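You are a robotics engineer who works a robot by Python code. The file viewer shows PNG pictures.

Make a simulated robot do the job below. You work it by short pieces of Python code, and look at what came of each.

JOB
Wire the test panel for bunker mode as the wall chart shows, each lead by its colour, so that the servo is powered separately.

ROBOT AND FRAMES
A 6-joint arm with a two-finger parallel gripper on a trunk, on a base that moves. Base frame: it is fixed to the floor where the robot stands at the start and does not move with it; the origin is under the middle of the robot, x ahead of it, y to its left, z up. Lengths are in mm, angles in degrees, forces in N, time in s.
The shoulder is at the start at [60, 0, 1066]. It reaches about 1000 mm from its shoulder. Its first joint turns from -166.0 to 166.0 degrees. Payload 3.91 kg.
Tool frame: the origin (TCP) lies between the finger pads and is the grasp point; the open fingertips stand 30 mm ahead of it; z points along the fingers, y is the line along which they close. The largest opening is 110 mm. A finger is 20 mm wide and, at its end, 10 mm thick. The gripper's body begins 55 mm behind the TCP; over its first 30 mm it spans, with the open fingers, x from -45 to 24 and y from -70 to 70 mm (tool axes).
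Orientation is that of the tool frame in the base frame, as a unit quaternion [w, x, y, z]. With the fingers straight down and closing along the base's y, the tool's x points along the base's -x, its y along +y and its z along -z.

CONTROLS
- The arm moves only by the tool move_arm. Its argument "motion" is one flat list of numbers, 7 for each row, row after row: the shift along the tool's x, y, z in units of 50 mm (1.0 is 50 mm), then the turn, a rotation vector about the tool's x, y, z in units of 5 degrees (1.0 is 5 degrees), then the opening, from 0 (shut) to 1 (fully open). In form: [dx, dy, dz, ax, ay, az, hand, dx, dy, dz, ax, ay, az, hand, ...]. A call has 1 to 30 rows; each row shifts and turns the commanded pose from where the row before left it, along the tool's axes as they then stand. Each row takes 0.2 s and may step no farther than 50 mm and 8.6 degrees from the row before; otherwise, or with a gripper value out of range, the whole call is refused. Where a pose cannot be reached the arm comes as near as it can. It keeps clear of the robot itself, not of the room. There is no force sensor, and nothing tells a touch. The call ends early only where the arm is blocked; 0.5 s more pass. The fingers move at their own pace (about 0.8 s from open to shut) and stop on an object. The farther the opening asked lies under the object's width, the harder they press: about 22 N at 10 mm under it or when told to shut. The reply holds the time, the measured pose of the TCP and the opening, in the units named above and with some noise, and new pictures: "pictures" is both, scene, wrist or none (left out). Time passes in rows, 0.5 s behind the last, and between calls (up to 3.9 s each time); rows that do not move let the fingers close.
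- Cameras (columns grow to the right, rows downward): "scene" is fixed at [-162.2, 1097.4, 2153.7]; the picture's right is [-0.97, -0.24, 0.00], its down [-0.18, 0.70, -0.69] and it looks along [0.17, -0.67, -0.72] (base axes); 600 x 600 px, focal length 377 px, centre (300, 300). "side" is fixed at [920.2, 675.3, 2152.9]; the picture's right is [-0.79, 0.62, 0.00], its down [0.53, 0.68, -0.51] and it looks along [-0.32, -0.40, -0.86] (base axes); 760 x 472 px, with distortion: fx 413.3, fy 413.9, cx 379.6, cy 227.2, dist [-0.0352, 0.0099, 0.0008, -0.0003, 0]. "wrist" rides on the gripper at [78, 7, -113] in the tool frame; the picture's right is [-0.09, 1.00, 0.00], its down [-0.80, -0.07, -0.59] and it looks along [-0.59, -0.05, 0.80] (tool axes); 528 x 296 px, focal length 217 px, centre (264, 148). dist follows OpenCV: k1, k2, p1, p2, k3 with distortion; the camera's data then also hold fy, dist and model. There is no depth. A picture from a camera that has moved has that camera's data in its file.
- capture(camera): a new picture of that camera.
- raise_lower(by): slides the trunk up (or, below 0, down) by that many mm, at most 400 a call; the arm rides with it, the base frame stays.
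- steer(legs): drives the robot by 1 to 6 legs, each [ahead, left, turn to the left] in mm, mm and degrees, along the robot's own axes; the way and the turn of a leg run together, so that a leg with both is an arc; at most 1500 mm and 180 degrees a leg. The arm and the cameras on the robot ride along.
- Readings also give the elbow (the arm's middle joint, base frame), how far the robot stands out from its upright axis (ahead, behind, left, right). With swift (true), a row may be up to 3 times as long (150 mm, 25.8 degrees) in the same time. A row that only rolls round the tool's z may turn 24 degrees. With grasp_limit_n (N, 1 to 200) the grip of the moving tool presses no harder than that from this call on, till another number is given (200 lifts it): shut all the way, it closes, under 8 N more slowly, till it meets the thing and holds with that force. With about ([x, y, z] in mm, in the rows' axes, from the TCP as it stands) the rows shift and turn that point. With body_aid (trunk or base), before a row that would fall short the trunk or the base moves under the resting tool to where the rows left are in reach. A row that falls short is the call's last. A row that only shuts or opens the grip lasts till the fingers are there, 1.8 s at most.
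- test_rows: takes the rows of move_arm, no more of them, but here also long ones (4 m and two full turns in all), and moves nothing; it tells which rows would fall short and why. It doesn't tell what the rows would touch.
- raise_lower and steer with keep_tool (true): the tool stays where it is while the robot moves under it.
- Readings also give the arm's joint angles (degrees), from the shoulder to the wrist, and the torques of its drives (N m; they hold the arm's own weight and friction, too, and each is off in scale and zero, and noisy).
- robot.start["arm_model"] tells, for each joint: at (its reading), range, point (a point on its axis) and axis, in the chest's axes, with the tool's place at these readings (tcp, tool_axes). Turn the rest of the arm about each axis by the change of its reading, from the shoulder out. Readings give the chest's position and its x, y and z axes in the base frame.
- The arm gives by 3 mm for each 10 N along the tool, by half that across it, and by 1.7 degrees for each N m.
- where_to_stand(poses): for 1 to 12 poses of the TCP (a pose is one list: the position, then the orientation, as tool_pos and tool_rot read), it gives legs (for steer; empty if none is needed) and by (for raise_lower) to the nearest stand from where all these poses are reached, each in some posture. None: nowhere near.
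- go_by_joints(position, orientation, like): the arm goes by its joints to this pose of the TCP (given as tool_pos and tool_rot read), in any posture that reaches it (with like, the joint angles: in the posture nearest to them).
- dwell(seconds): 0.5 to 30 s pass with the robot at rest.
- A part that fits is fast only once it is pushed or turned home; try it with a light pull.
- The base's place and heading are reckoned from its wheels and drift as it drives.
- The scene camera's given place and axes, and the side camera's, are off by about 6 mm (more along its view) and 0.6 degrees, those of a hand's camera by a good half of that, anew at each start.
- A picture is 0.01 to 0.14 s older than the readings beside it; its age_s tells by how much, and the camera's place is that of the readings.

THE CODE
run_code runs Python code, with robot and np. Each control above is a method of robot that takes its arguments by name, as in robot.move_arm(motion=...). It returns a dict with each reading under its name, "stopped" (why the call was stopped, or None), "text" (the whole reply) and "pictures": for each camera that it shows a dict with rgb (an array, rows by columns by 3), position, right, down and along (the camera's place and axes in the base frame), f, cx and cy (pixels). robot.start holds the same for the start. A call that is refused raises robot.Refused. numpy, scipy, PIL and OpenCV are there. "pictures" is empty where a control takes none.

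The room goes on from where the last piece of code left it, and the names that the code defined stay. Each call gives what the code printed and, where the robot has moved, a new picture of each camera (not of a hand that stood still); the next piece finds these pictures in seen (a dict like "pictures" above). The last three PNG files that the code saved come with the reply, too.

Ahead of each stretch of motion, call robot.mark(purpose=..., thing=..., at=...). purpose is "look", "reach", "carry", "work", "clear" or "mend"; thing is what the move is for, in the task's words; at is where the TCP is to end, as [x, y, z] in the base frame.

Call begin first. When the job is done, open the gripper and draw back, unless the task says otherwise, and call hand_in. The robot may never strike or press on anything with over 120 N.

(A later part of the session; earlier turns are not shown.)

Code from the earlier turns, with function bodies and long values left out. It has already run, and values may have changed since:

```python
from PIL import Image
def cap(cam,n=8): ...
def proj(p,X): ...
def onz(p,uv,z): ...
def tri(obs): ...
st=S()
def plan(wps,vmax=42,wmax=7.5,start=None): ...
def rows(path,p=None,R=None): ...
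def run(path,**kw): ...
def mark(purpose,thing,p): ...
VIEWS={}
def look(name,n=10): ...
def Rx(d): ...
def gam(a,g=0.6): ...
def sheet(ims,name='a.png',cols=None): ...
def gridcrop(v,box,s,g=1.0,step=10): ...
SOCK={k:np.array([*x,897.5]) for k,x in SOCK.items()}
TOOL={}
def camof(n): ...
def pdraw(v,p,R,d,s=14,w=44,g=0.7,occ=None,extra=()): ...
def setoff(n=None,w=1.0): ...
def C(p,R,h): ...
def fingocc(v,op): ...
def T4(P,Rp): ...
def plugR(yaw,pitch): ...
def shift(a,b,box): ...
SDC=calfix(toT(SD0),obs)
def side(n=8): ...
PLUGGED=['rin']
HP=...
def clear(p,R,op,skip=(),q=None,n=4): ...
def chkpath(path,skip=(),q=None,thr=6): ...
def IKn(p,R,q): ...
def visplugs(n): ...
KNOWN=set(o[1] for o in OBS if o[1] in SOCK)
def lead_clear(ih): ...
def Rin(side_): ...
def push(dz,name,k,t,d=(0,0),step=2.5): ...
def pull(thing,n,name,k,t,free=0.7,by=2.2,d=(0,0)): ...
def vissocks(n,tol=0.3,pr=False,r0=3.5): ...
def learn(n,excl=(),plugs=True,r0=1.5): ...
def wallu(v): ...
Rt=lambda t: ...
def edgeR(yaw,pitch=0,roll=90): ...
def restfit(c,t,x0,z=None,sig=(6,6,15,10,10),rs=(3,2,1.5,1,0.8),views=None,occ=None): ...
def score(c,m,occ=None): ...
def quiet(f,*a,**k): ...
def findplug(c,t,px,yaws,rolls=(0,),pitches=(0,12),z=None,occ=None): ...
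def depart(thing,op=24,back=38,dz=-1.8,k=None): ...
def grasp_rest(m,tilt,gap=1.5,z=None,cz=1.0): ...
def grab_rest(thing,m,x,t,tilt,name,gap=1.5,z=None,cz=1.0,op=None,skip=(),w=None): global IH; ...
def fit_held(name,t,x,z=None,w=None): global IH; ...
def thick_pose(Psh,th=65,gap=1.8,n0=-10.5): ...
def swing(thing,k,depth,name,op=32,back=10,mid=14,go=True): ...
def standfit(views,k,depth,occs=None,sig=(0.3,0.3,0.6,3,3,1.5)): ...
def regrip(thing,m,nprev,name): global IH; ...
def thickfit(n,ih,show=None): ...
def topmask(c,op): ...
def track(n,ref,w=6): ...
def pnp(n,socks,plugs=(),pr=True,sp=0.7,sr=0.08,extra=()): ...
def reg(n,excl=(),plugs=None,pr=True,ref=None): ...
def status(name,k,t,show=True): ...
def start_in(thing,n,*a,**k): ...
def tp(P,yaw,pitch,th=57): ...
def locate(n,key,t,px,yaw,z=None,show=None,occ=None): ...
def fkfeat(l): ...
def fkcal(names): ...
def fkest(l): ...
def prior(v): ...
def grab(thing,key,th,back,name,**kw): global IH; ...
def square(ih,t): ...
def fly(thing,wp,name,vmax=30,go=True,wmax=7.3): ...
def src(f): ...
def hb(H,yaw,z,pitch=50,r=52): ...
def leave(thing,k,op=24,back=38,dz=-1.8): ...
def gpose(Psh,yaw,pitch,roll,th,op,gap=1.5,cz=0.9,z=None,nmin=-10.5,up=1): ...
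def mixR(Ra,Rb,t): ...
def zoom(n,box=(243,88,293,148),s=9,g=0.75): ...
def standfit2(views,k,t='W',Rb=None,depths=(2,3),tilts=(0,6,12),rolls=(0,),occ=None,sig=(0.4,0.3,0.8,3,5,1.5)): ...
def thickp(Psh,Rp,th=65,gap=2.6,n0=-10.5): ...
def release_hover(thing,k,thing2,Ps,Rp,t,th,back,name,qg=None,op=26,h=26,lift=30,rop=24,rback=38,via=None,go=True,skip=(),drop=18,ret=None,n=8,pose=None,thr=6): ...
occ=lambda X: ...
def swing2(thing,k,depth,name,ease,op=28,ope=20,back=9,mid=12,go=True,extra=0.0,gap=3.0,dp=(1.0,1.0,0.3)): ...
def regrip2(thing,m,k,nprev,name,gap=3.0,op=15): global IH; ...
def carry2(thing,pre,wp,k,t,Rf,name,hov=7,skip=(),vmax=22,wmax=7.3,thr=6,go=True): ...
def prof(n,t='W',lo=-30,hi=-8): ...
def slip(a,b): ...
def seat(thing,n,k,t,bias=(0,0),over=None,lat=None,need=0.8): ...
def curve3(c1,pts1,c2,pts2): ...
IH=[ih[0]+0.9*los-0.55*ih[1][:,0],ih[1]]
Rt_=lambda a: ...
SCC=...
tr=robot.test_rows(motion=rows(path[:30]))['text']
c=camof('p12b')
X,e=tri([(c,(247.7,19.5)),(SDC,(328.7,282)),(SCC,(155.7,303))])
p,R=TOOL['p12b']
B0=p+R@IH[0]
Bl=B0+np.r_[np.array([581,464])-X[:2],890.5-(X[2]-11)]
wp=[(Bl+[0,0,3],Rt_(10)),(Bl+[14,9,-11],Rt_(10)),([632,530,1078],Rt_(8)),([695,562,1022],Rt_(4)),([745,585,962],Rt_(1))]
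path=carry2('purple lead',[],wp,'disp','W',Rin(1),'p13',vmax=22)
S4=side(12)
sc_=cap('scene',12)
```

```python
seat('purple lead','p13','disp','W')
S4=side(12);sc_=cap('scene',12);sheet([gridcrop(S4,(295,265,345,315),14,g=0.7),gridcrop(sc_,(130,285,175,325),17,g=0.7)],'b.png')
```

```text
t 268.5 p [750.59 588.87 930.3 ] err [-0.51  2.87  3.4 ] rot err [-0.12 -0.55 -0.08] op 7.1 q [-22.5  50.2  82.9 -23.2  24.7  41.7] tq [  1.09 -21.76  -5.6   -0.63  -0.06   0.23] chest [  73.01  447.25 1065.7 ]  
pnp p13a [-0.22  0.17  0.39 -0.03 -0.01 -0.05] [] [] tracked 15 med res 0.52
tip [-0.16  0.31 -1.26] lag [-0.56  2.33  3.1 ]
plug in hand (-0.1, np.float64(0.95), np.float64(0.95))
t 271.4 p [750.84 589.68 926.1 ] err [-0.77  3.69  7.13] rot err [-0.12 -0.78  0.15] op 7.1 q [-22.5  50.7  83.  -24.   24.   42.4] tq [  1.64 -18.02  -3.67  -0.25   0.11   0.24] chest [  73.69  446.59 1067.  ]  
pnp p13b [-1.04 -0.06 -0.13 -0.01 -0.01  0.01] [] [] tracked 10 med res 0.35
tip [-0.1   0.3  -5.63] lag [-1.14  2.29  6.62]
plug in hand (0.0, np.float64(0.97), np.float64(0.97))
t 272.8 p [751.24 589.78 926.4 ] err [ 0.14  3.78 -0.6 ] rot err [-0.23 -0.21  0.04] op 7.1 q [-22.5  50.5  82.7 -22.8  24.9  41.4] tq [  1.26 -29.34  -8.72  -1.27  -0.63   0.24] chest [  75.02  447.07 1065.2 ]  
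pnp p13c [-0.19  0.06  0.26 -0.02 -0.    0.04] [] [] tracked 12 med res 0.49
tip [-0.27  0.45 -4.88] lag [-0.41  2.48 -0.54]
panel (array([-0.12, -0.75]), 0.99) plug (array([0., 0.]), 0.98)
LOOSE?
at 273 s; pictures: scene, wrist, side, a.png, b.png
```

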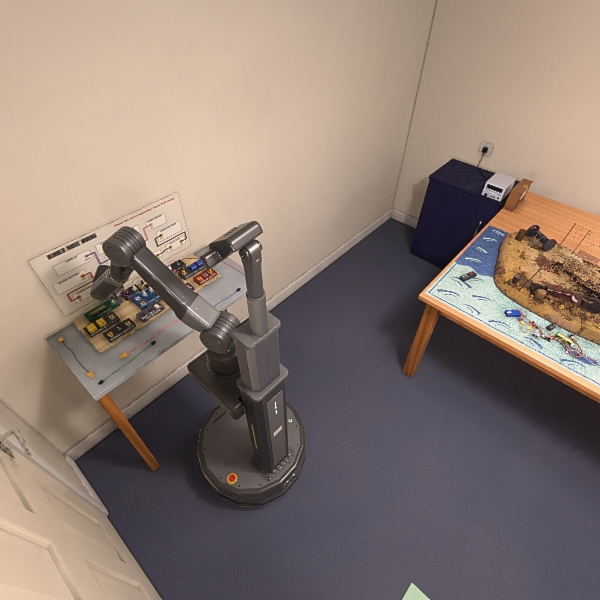

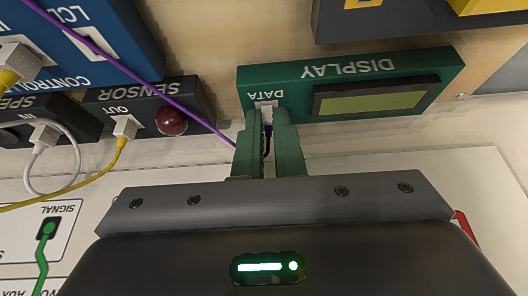

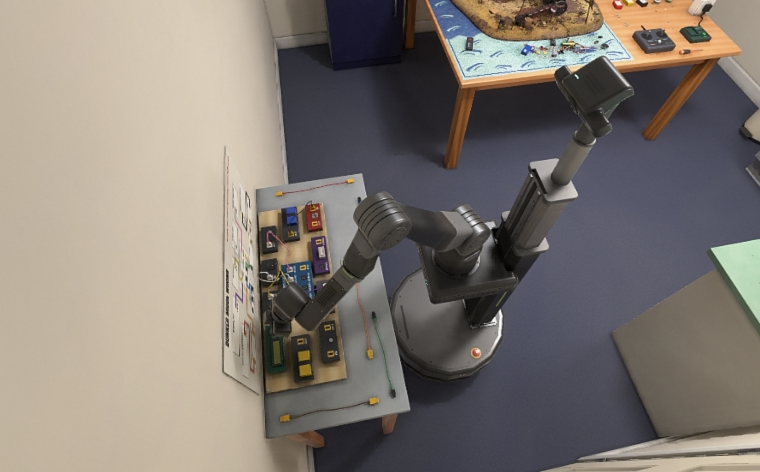

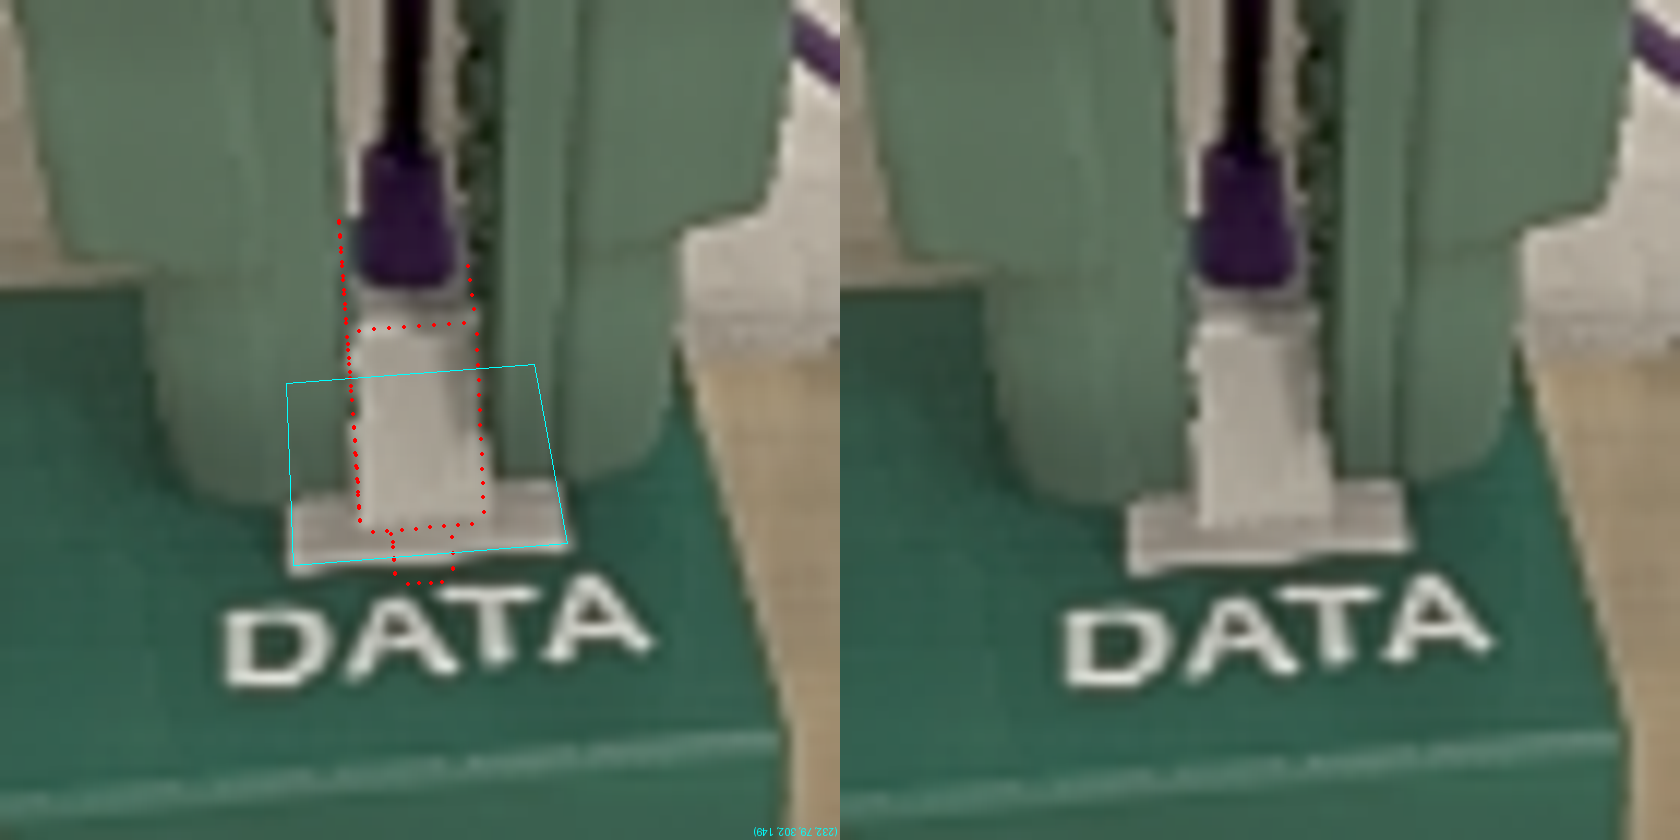

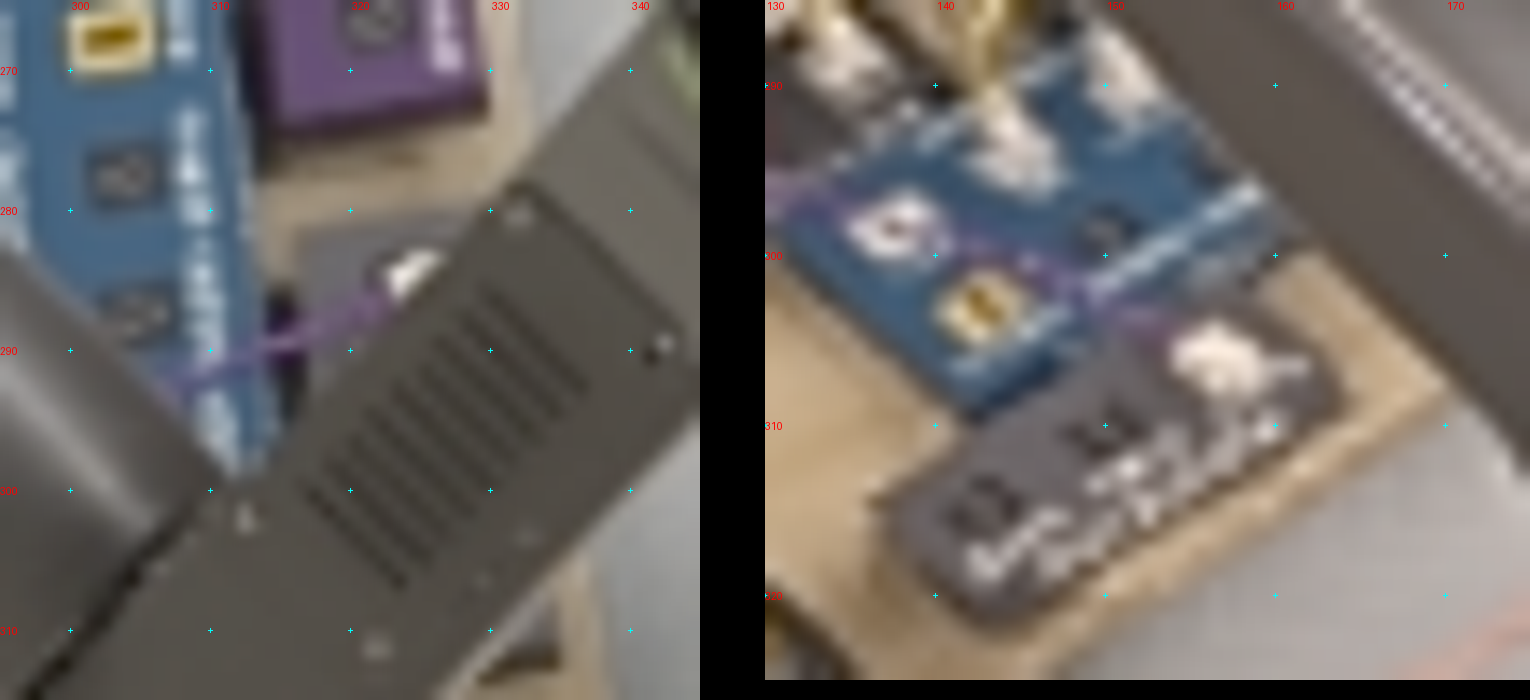

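```python
sheet([zoom(n,(251,92,283,124),14) for n in('p13b','p13c','y10b','y10c')])
for a,b in(('p13b','p13c'),('y10b','y10c'),('w11','w11c')):print(a,'bezel',shift(a,b,(254,98,279,107)),'label',shift(a,b,(250,88,284,100)),[(VIEWS[n]['log']['tq'][1].round(1),VIEWS[n]['log']['mp'][2].round(1)) for n in(a,b)])
def edge_row(n,x0,x1,y0,y1):
    g=VIEWS[n]['rgb'].astype(float).mean(2)[y0:y1,x0:x1].mean(1);d=np.abs(np.diff(g));k=np.argmax(d);lo,hi=max(k-1,0),min(k+2,len(d));return round(y0+1+(np.arange(lo,hi)*d[lo:hi]).sum()/d[lo:hi].sum(),2)
for n in('p13b','p13c','y10b','y10c','w11','w11c'):print(n,'bezel front edge row',edge_row(n,262,271,99,105))
```

```text
p13b bezel (array([ 0.  , -0.75]), 0.93) label (array([-0.12, -0.88]), 0.95) [(np.float64(-18.0), np.float64(926.1)), (np.float64(-29.3), np.float64(926.4))]
y10b bezel (array([-0.12,  0.  ]), 0.99) label (array([-0.12, -0.12]), 0.99) [(np.float64(-16.0), np.float64(925.9)), (np.float64(-26.2), np.float64(926.0))]
w11 bezel (array([-0.12,  0.  ]), 1.0) label (array([-0.12, -0.12]), 1.0) [(np.float64(-16.0), np.float64(927.0)), (np.float64(-25.0), np.float64(927.1))]
p13b bezel front edge row 102.08
p13c bezel front edge row 101.32
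y10b bezel front edge row 102.07
y10c bezel front edge row 102.09
w11 bezel front edge row 101.92
w11c bezel front edge row 101.86
at 273 s; pictures: a.png
```

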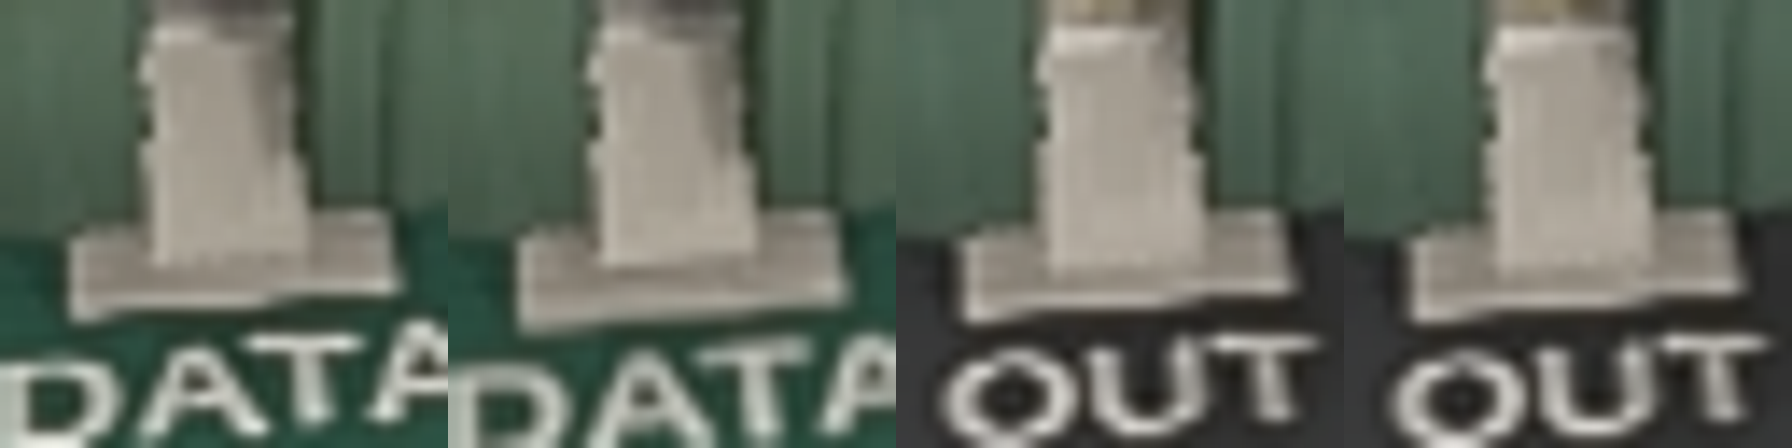

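```python
mark('work','purple lead',st.p-[0,0,2]);e=push(10.6,'p13d','disp','W',d=(0.6,-0.2),step=2.7);print(slip('p13b','p13d'),edge_row('p13d',262,271,99,105))
sheet([zoom(n,(251,92,283,124),14) for n in('p13b','p13d','y10b')],'b.png')
```

```text
t 274.3 p [750.98 589.64 926.  ] err [-0.73  3.84  9.6 ] rot err [-0.12 -0.78  0.15] op 7.1 q [-22.4  50.8  82.9 -23.9  23.9  42.3] tq [  1.9  -16.91  -4.11  -0.42  -0.24   0.21] chest [  72.71  446.3  1067.3 ]  
pnp p13d [-1.43 -0.    0.03 -0.02  0.    0.02] [] [] tracked 10 med res 0.37
tip [ 0.08  0.28 -5.66] lag [-1.1   2.43  9.14]
(0.0, np.float64(0.96), np.float64(0.96)) 102.13
at 274 s; pictures: scene, wrist, side, a.png, b.png
```

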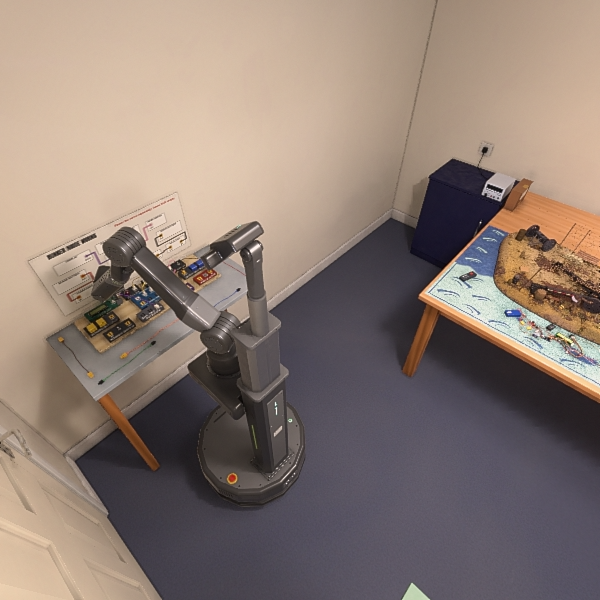

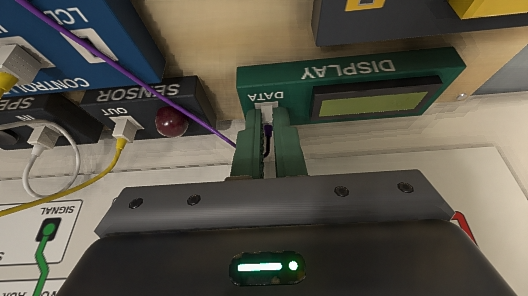

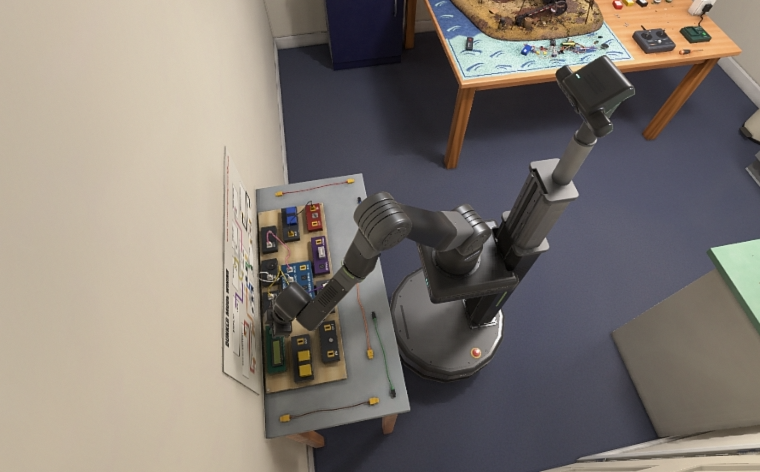

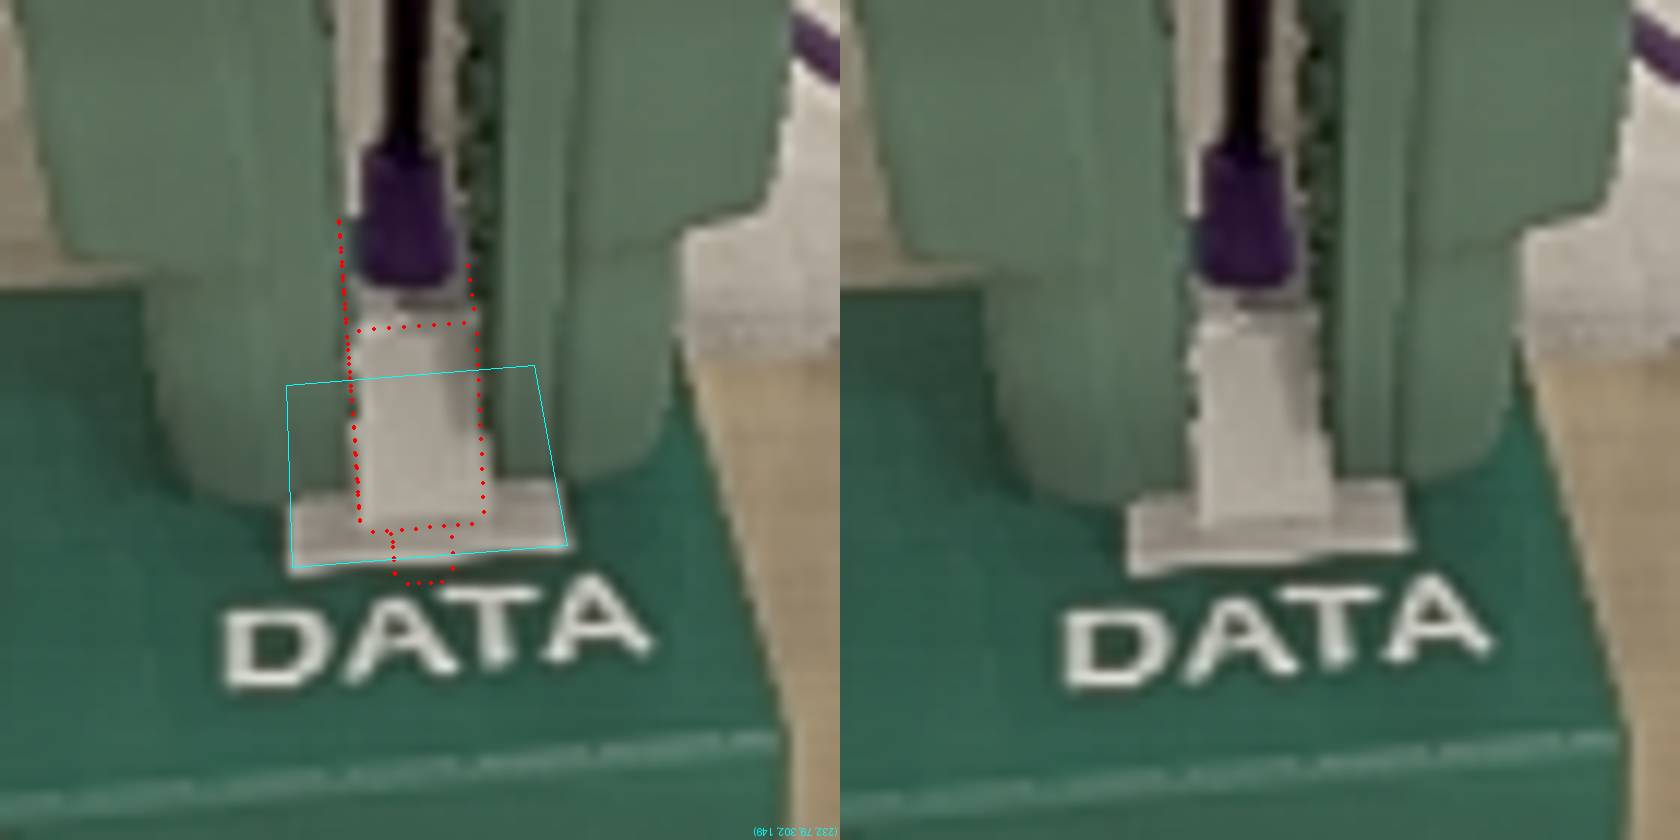

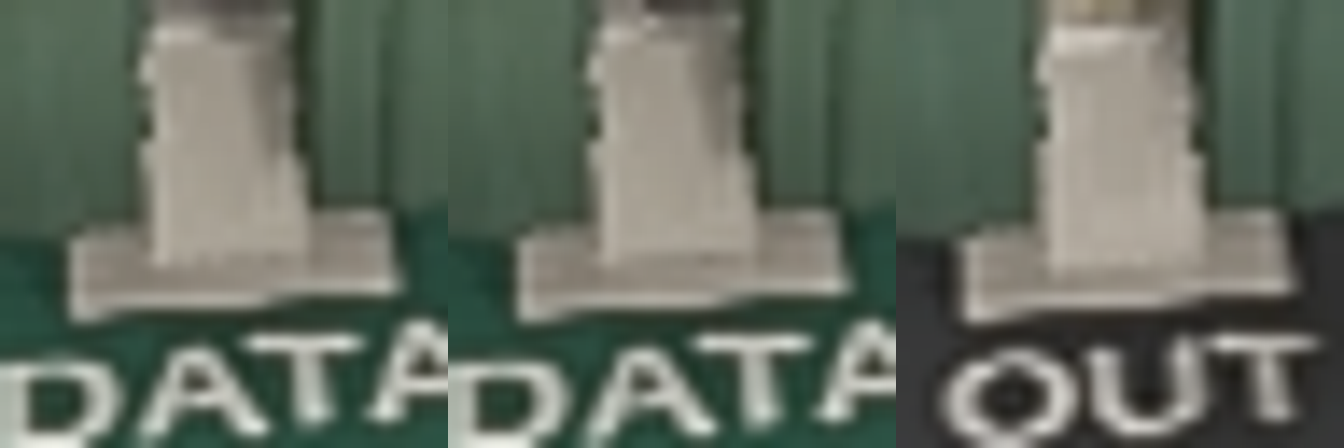

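```python
e=pull('purple lead','p13d','p13e','disp','W',free=0.6,by=1.2,d=(-0.6,0.2));print(edge_row('p13e',262,271,99,105))
```

```text
t 274.9 p [751.29 589.69 926.2 ] err [0.18 3.7  0.06] rot err [-0.1  -0.29  0.07] op 7.1 q [-22.5  50.5  82.8 -23.   24.7  41.5] tq [  2.44 -27.81  -7.43  -1.25  -0.45   0.2 ] chest [  74.96  445.91 1065.2 ]  
pnp p13e [-0.31  0.28 -0.11 -0.01 -0.   -0.02] [] [] tracked 9 med res 0.37
tip [ 0.    0.44 -5.48] lag [-0.22  2.44 -0.31]
panel (array([-0.12, -0.12]), 1.0) plug (array([0., 0.]), 0.99)
102.16
at 275 s; pictures: scene, wrist, side
```

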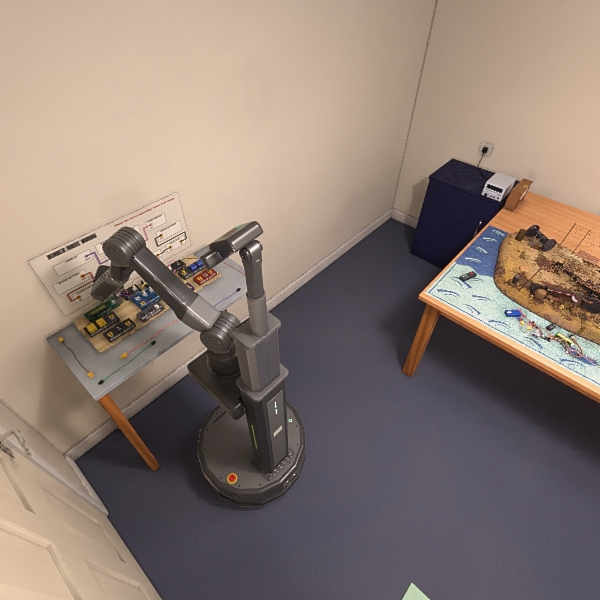

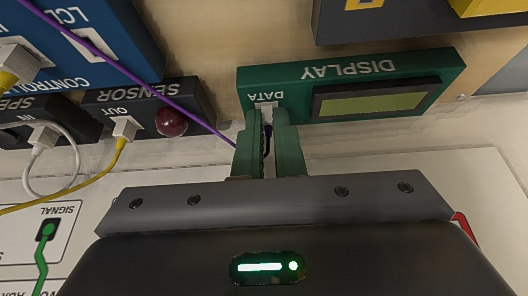

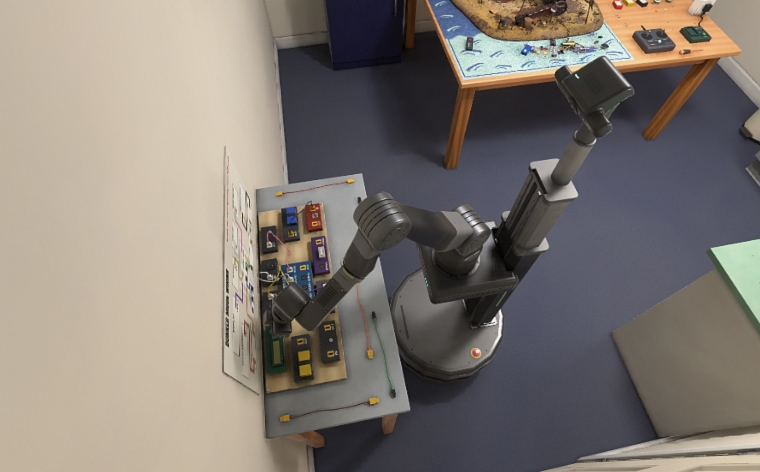

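```python
PLUGGED.append('disp');st.ref=None
X,e=tri([(SDC,(325.3,284.6)),(SCC,(156.7,305.9))]);print(X,e,onz(SCC,(156.7,305.9),897))
st.dp=np.array([0.8,1.0,0.3]);st.dr=np.radians([-0.1,-0.25,0.0])
args=('purple lead','disp','purple lead',np.array([584,465,895.]),plugR(206,0),'W',38,14,'p14')
kw=dict(op=26,rop=17,ret=[[-5,0,12],[-15,0,34],[-28,0,62]],h=42,lift=35,drop=16,n=8,thr=5)
path=release_hover(*args,**kw,go=False);print(np.array([x[0] for x in path]).round())
```

```text
[585.43 471.25 898.13] [0.33914074950245665, 0.3391407495022945] [586.38 471.22 897.  ]
postures [array([-15.,  53.,  71.,  -7.,  93., -10.])] grasp clearance [(1.4, 'fing', 'rx'), (14.4, 'fing', 'ctl'), (22.9, 'fing', 'board'), (24.7, 'fing', 'srv')]
rows 15 qmin [-23.  41.  71. -22.  25. -10.] qmax [-15.  53.  86.  -7.  94.  40.] end [-15.  53.  71.  -7.  93. -10.] maxstep 11.0 OK
  near (0, [(2.7, 'fing', 'disp')])
  near (1, [(2.7, 'fing', 'disp')])
[[ 751.  586.  924.]
 [ 751.  586.  924.]
 [ 746.  586.  936.]
 [ 736.  586.  958.]
 [ 723.  586.  986.]
 [ 715.  578.  995.]
 [ 700.  564. 1007.]
 [ 686.  551. 1014.]
 [ 672.  538. 1017.]
 [ 658.  525. 1017.]
 [ 645.  512. 1013.]
 [ 631.  499. 1005.]
 [ 617.  486.  994.]
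 [ 606.  475.  982.]
 [ 605.  475.  963.]]
at 275 s; pictures: none, as the robot has not moved
```

```python
args=('purple lead','disp','purple lead',np.array([581,468,895.]),plugR(206,0),'W',38,14,'p14')
path=release_hover(*args,**kw)
c=camof('p14');sheet([gridcrop(c,(235,100,300,165),13,g=0.9),Image.fromarray(gam(VIEWS['p14r']['rgb'],.8)).crop((100,0,380,190)).resize((840,570),Image.BICUBIC)])
```

```text
postures [array([-16.,  53.,  72.,  -7.,  93.,  -9.])] grasp clearance [(1.4, 'fing', 'rx'), (16.6, 'fing', 'ctl'), (22.9, 'fing', 'board'), (27.3, 'fing', 'srv')]
rows 15 qmin [-23.  41.  72. -22.  25.  -9.] qmax [-16.  53.  86.  -7.  94.  40.] end [-16.  53.  72.  -7.  93.  -9.] maxstep 11.0 OK
  near (0, [(2.7, 'fing', 'disp')])
  near (1, [(2.7, 'fing', 'disp')])
every row is in reach 15
t 276.8 p [723.3  587.43 987.4 ] err [0.19 1.43 1.06] rot err [-0.09 -0.41  0.19] op 17.0 q [-23.7  42.1  86.  -20.1  29.8  39.1] tq [  1.55 -22.62  -7.26  -0.88  -0.28   0.2 ] chest [  74.47  445.76 1065.5 ]  
t 279.7 p [604.51 478.82 965.  ] err [2.21 1.04 1.59] rot err [-0.18 -0.22 -0.02] op 26.1 q [-16.   52.9  71.5  -6.8  93.1  -9.1] tq [  1.02 -25.98  -6.46  -1.08   0.6    0.32] chest [  74.92  445.55 1065.5 ]  
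pnp p14 [ 0.32  0.38  0.03  0.01 -0.01  0.03] ['aux', 'ch1', 'sig', 'spow', 'rout'] ['org_r', 'grn_r'] tracked 0 med res 0.14
at 280 s; pictures: scene, wrist, side, a.png
```

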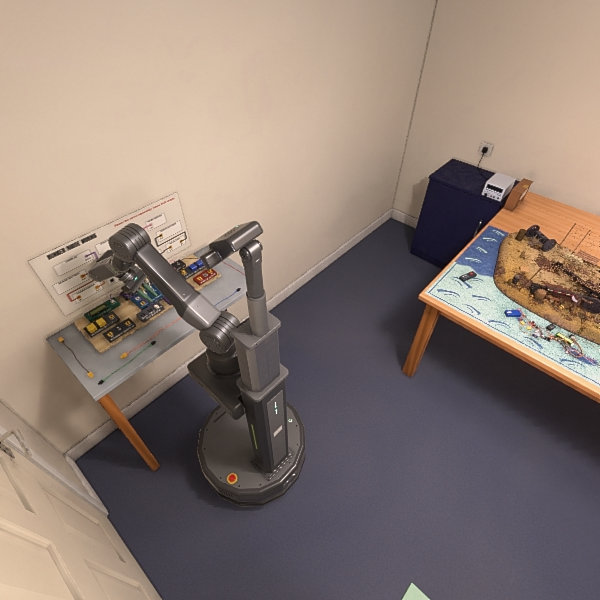

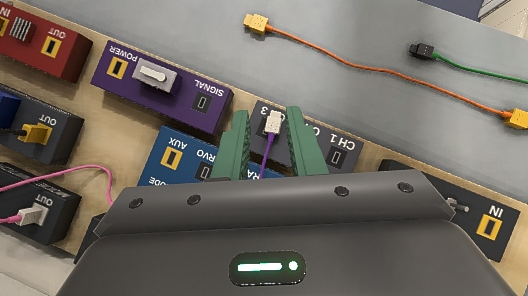

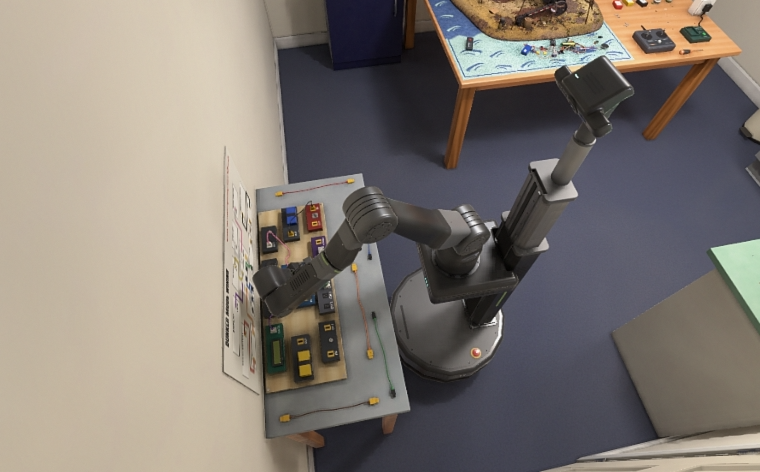

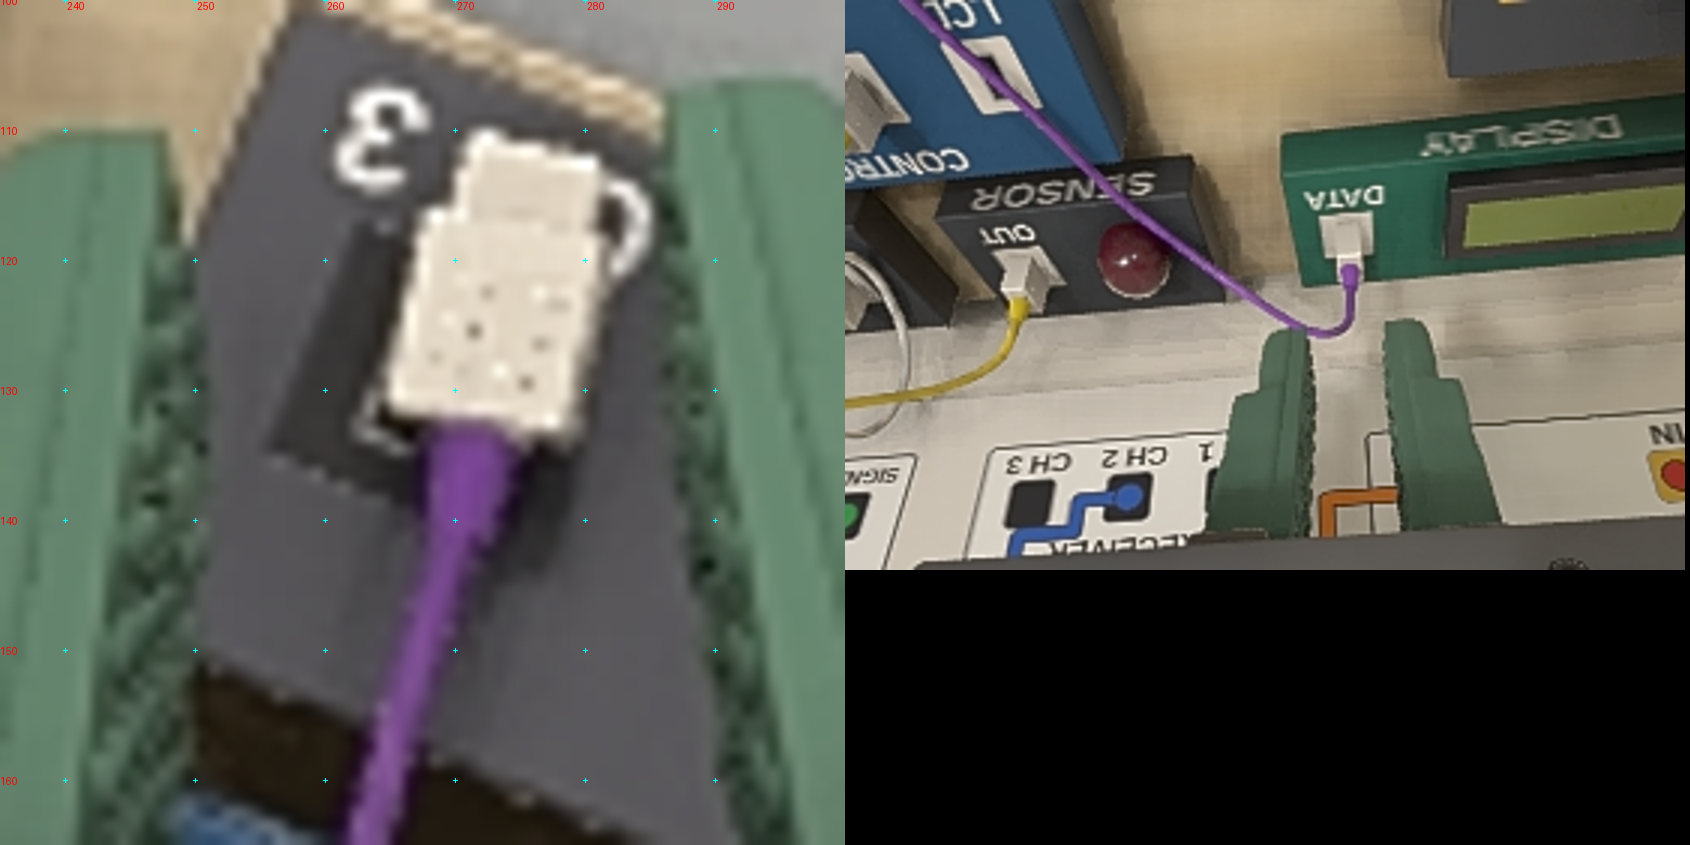

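```python
ZM=890.5
x,m=findplug(c,'W',(273.5,122.5),(186,191,196),rolls=(0,),pitches=(0,8,16),z=ZM+0.4);sheet([pdraw(c,*m,s=16,w=44,g=0.9)])
for tilt in(38,42,46):
    pg,Rg=grasp_rest(m,tilt,2.2,z=ZM+0.5);print(tilt,clear(pg,Rg,21,q=IKn(pg,Rg,st.q),n=7))
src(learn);print(KNOWN,SOCK['swin'],SOCK['bb'])
```

```text
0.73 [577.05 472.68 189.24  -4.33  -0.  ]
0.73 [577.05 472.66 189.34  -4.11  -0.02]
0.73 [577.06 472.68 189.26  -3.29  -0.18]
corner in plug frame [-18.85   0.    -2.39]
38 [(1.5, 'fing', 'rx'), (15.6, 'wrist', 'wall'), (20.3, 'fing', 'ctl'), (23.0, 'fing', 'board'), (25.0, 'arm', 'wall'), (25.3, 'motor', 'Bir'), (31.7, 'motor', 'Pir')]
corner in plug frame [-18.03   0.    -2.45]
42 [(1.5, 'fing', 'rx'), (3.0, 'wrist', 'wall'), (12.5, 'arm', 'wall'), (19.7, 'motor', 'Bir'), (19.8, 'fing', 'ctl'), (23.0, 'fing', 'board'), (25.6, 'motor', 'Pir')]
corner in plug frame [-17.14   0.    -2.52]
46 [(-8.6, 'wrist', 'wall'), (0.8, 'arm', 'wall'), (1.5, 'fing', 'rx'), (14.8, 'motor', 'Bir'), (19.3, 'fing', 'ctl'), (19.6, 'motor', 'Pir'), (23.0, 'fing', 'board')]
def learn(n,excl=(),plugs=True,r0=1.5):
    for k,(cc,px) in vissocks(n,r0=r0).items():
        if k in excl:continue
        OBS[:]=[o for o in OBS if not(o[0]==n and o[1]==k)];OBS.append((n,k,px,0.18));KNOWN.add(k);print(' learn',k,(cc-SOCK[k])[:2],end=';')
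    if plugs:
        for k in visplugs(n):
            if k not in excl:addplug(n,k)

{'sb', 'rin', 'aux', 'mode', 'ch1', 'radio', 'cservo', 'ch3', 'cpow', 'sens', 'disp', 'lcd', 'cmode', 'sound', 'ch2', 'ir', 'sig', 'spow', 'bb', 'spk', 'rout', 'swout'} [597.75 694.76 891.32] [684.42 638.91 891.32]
at 280 s; pictures: a.png
```

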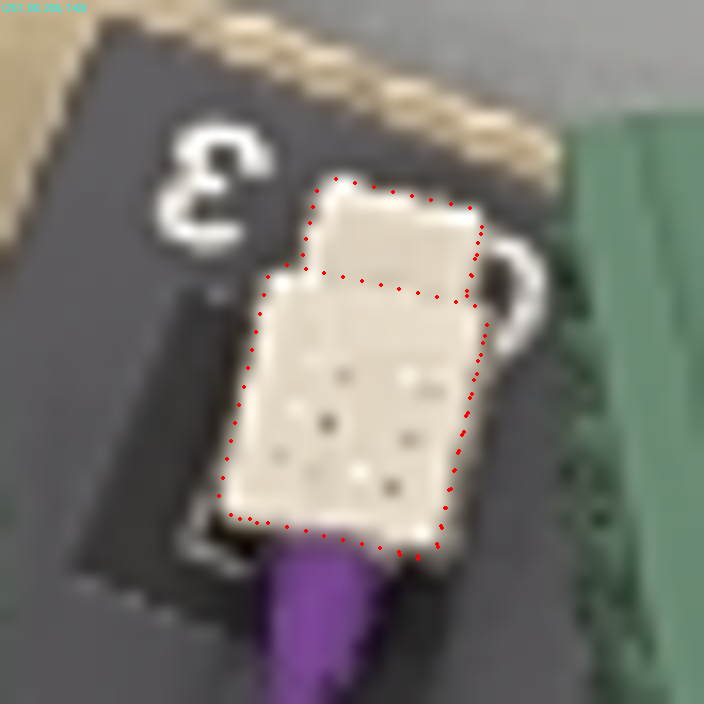

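```python
x,m=restfit(c,'W',[577.2,472.7,189.3,3,0],z=ZM+0.1,sig=(3,3,5,0.3,1),rs=(1.5,1,0.8));print(x,m[0])
pg,Rg=grasp_rest(m,40,0.6,z=ZM+0.8,cz=0.9);print(clear(pg,Rg,21,q=IKn(pg,Rg,st.q),n=5))
Rh=Rin(1)@(Rg.T@m[1]).T;ph=SOCK['lcd']-Rh@(Rg.T@(m[0]-pg));print('at lcd',clear(ph,Rh,12,q=IKn(ph,Rh,np.array([-27,60,73,-39,75,137.])),n=6))
print({k:(v.min(0).round(),v.max(0).round()) for k,v in HP.items()})
```

```text
fit [577.13 472.66 189.27   2.89  -0.13] +- [0.1  0.08 0.56 0.32 0.75] n [77] rms 0.81
[577.13 472.66 189.27   2.89  -0.13] [577.13 472.66 894.4 ]
corner in plug frame [-15.25   0.01  -2.97]
[(1.7, 'fing', 'rx'), (11.9, 'wrist', 'wall'), (21.4, 'arm', 'wall'), (22.2, 'fing', 'ctl'), (23.2, 'fing', 'board')]
at lcd [(1.4, 'fing', 'ctl'), (9.6, 'cam', 'bbc'), (19.4, 'body', 'Bdisp'), (22.9, 'fing', 'board'), (24.7, 'fing', 'sens'), (28.1, 'cam', 'bb')]
{'body': (array([ -17.,  -59., -102.]), array([ 27.,  59., -55.])), 'motor': (array([ -45.,  -18., -102.]), array([-17.,  18., -55.])), 'cam': (array([  70.,  -11., -138.]), array([ 100.,   19., -106.])), 'wrist': (array([ -42.,  -42., -250.]), array([  42.,   42., -105.]))}
at 280 s; pictures: none, as the robot has not moved
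```

```python
setoff('p14');c_=C(pg,Rg,21)
path=plan([(c_[0]+[0,0,9],c_[1],c_[2]),c_],vmax=12,wmax=5)+[c_,(c_[0],c_[1],0.0)];chkpath(path,thr=1)
mark('reach','purple lead',pg);run(path);look('p15',16);p,R=reg('p15');print('true-target',p-pg)
c=camof('p15');occ=fingocc('p15',13.2);xx,mm=restfit(c,'W',x,z=ZM+0.1,sig=(3,3,3,0.5,0.5),rs=(2,1.5,1,0.8),occ=occ)
IH=square([R.T@(mm[0]-p),R.T@mm[1]],'W');print(IH,lead_clear(IH));sheet([pdraw(c,*mm,occ=occ,s=16,w=50)])
```

```text
offset [1.54 1.62 1.05] [-0.17 -0.13  0.02]
rows 7 qmin [-15.  54.  68.  -5.  93.  -7.] qmax [-12.  58.  71.   1.  94.   1.] end [-12.  58.  68.   1.  93.   1.] maxstep 3.0 OK
t 281.8 p [603.99 476.17 922.7 ] err [1.75 0.78 2.14] rot err [-0.21 -0.46  0.08] op 11.7 q [-12.3  57.9  68.7   1.   92.9   1.5] tq [  1.13 -26.65  -5.97  -0.89   0.64   0.2 ] chest [  75.11  445.42 1065.5 ]  
pnp p15 [-0.21  0.58  0.22  0.03 -0.01  0.02] ['swout', 'ch1', 'ch2', 'sig'] ['org_r'] tracked 0 med res 0.16
true-target [-0.73 -0.41  0.4 ]
fit [577.14 472.27 185.67   2.79   0.08] +- [0.06 0.05 0.38 0.45 0.47] n [86] rms 0.62
[array([ 2.59,  0.26, 38.02]), array([[ 0.74,  0.  ,  0.67],
       [ 0.  , -1.  ,  0.  ],
       [ 0.67,  0.  , -0.74]])] -0.05313615629021706
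at 282 s; pictures: scene, wrist, side, a.png
```

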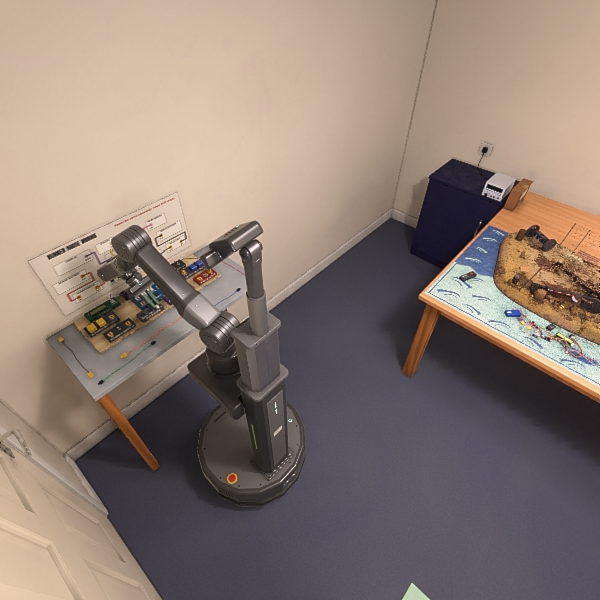

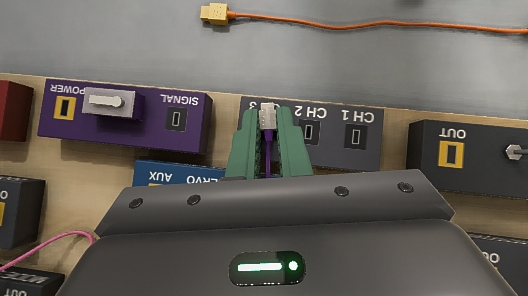

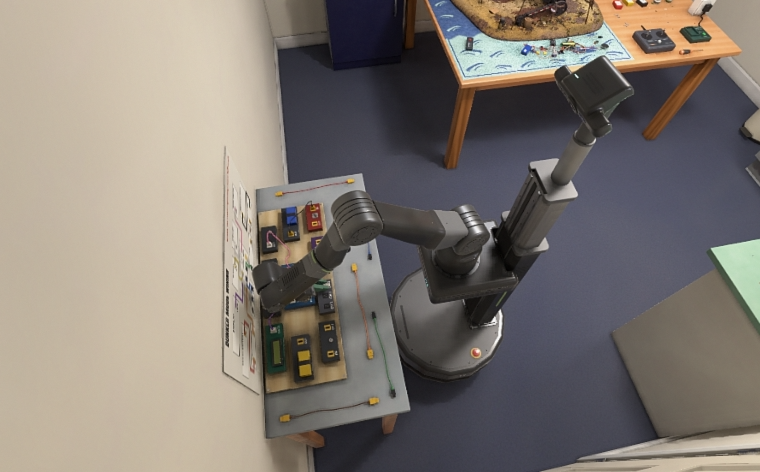

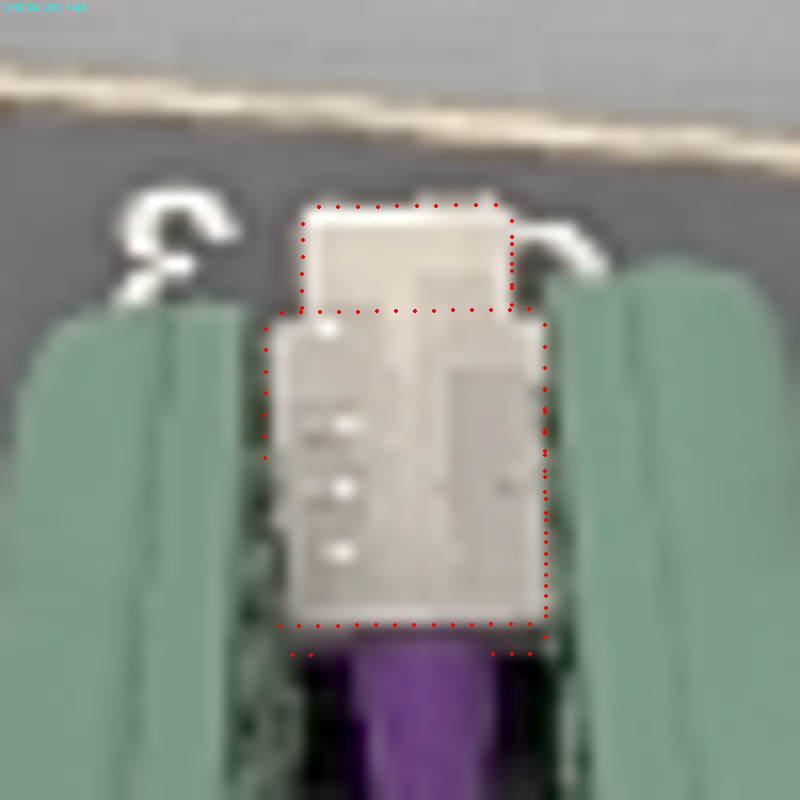

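```python
P0=p+R@IH[0];Rp0=R@IH[1];Rf=Rx(2.5)@Rin(1)
st.dp=np.array([1.0,2.8,0.2]);st.dr=np.radians([-0.1,-0.4,0.1])
wp=[(P0+[-1,0,12],mixR(Rp0,Rf,0.04)),([588,480,935],mixR(Rp0,Rf,0.3)),([625,492,952],mixR(Rp0,Rf,0.62)),([675,500,945],mixR(Rp0,Rf,0.9))]
path=carry2('purple lead',[],wp,'lcd','W',Rf,'p16',vmax=26,thr=8)
```

```text
rows 19 qmin [-27.  43.  70. -40.  70.   5.] qmax [-12.  60.  83.   1.  92. 137.] end [-27.  60.  73. -40.  76. 137.] maxstep 9.0 OK
every row is in reach
t 286.2 p [697.05 525.22 934.4 ] err [0.83 1.56 1.88] rot err [-0.07 -0.53  0.13] op 11.7 q [-27.3  59.3  73.1 -40.5  76.1 137.5] tq [  1.68 -26.35  -6.24  -1.07   0.51   0.2 ] chest [  74.91  445.99 1065.5 ]  
pnp p16 [ 0.11  0.54 -0.16  0.02  0.02  0.  ] ['lcd', 'cpow', 'radio', 'ch1', 'ch2'] [] tracked 0 med res 0.35
tip [-0.16 -0.74  7.49]
p16 cam [ 0.64  0.08  1.14 -0.08 -0.05  0.02] read [ 0.06 -0.26  1.2   0.05 -0.02  0.03] 
    fk [-0.5  -1.59  2.47  0.02 -0.09  0.02] cmd [-0.77 -1.82 -0.68  0.11  0.52 -0.1 ]
at 286 s; pictures: scene, wrist, side, a.png
```

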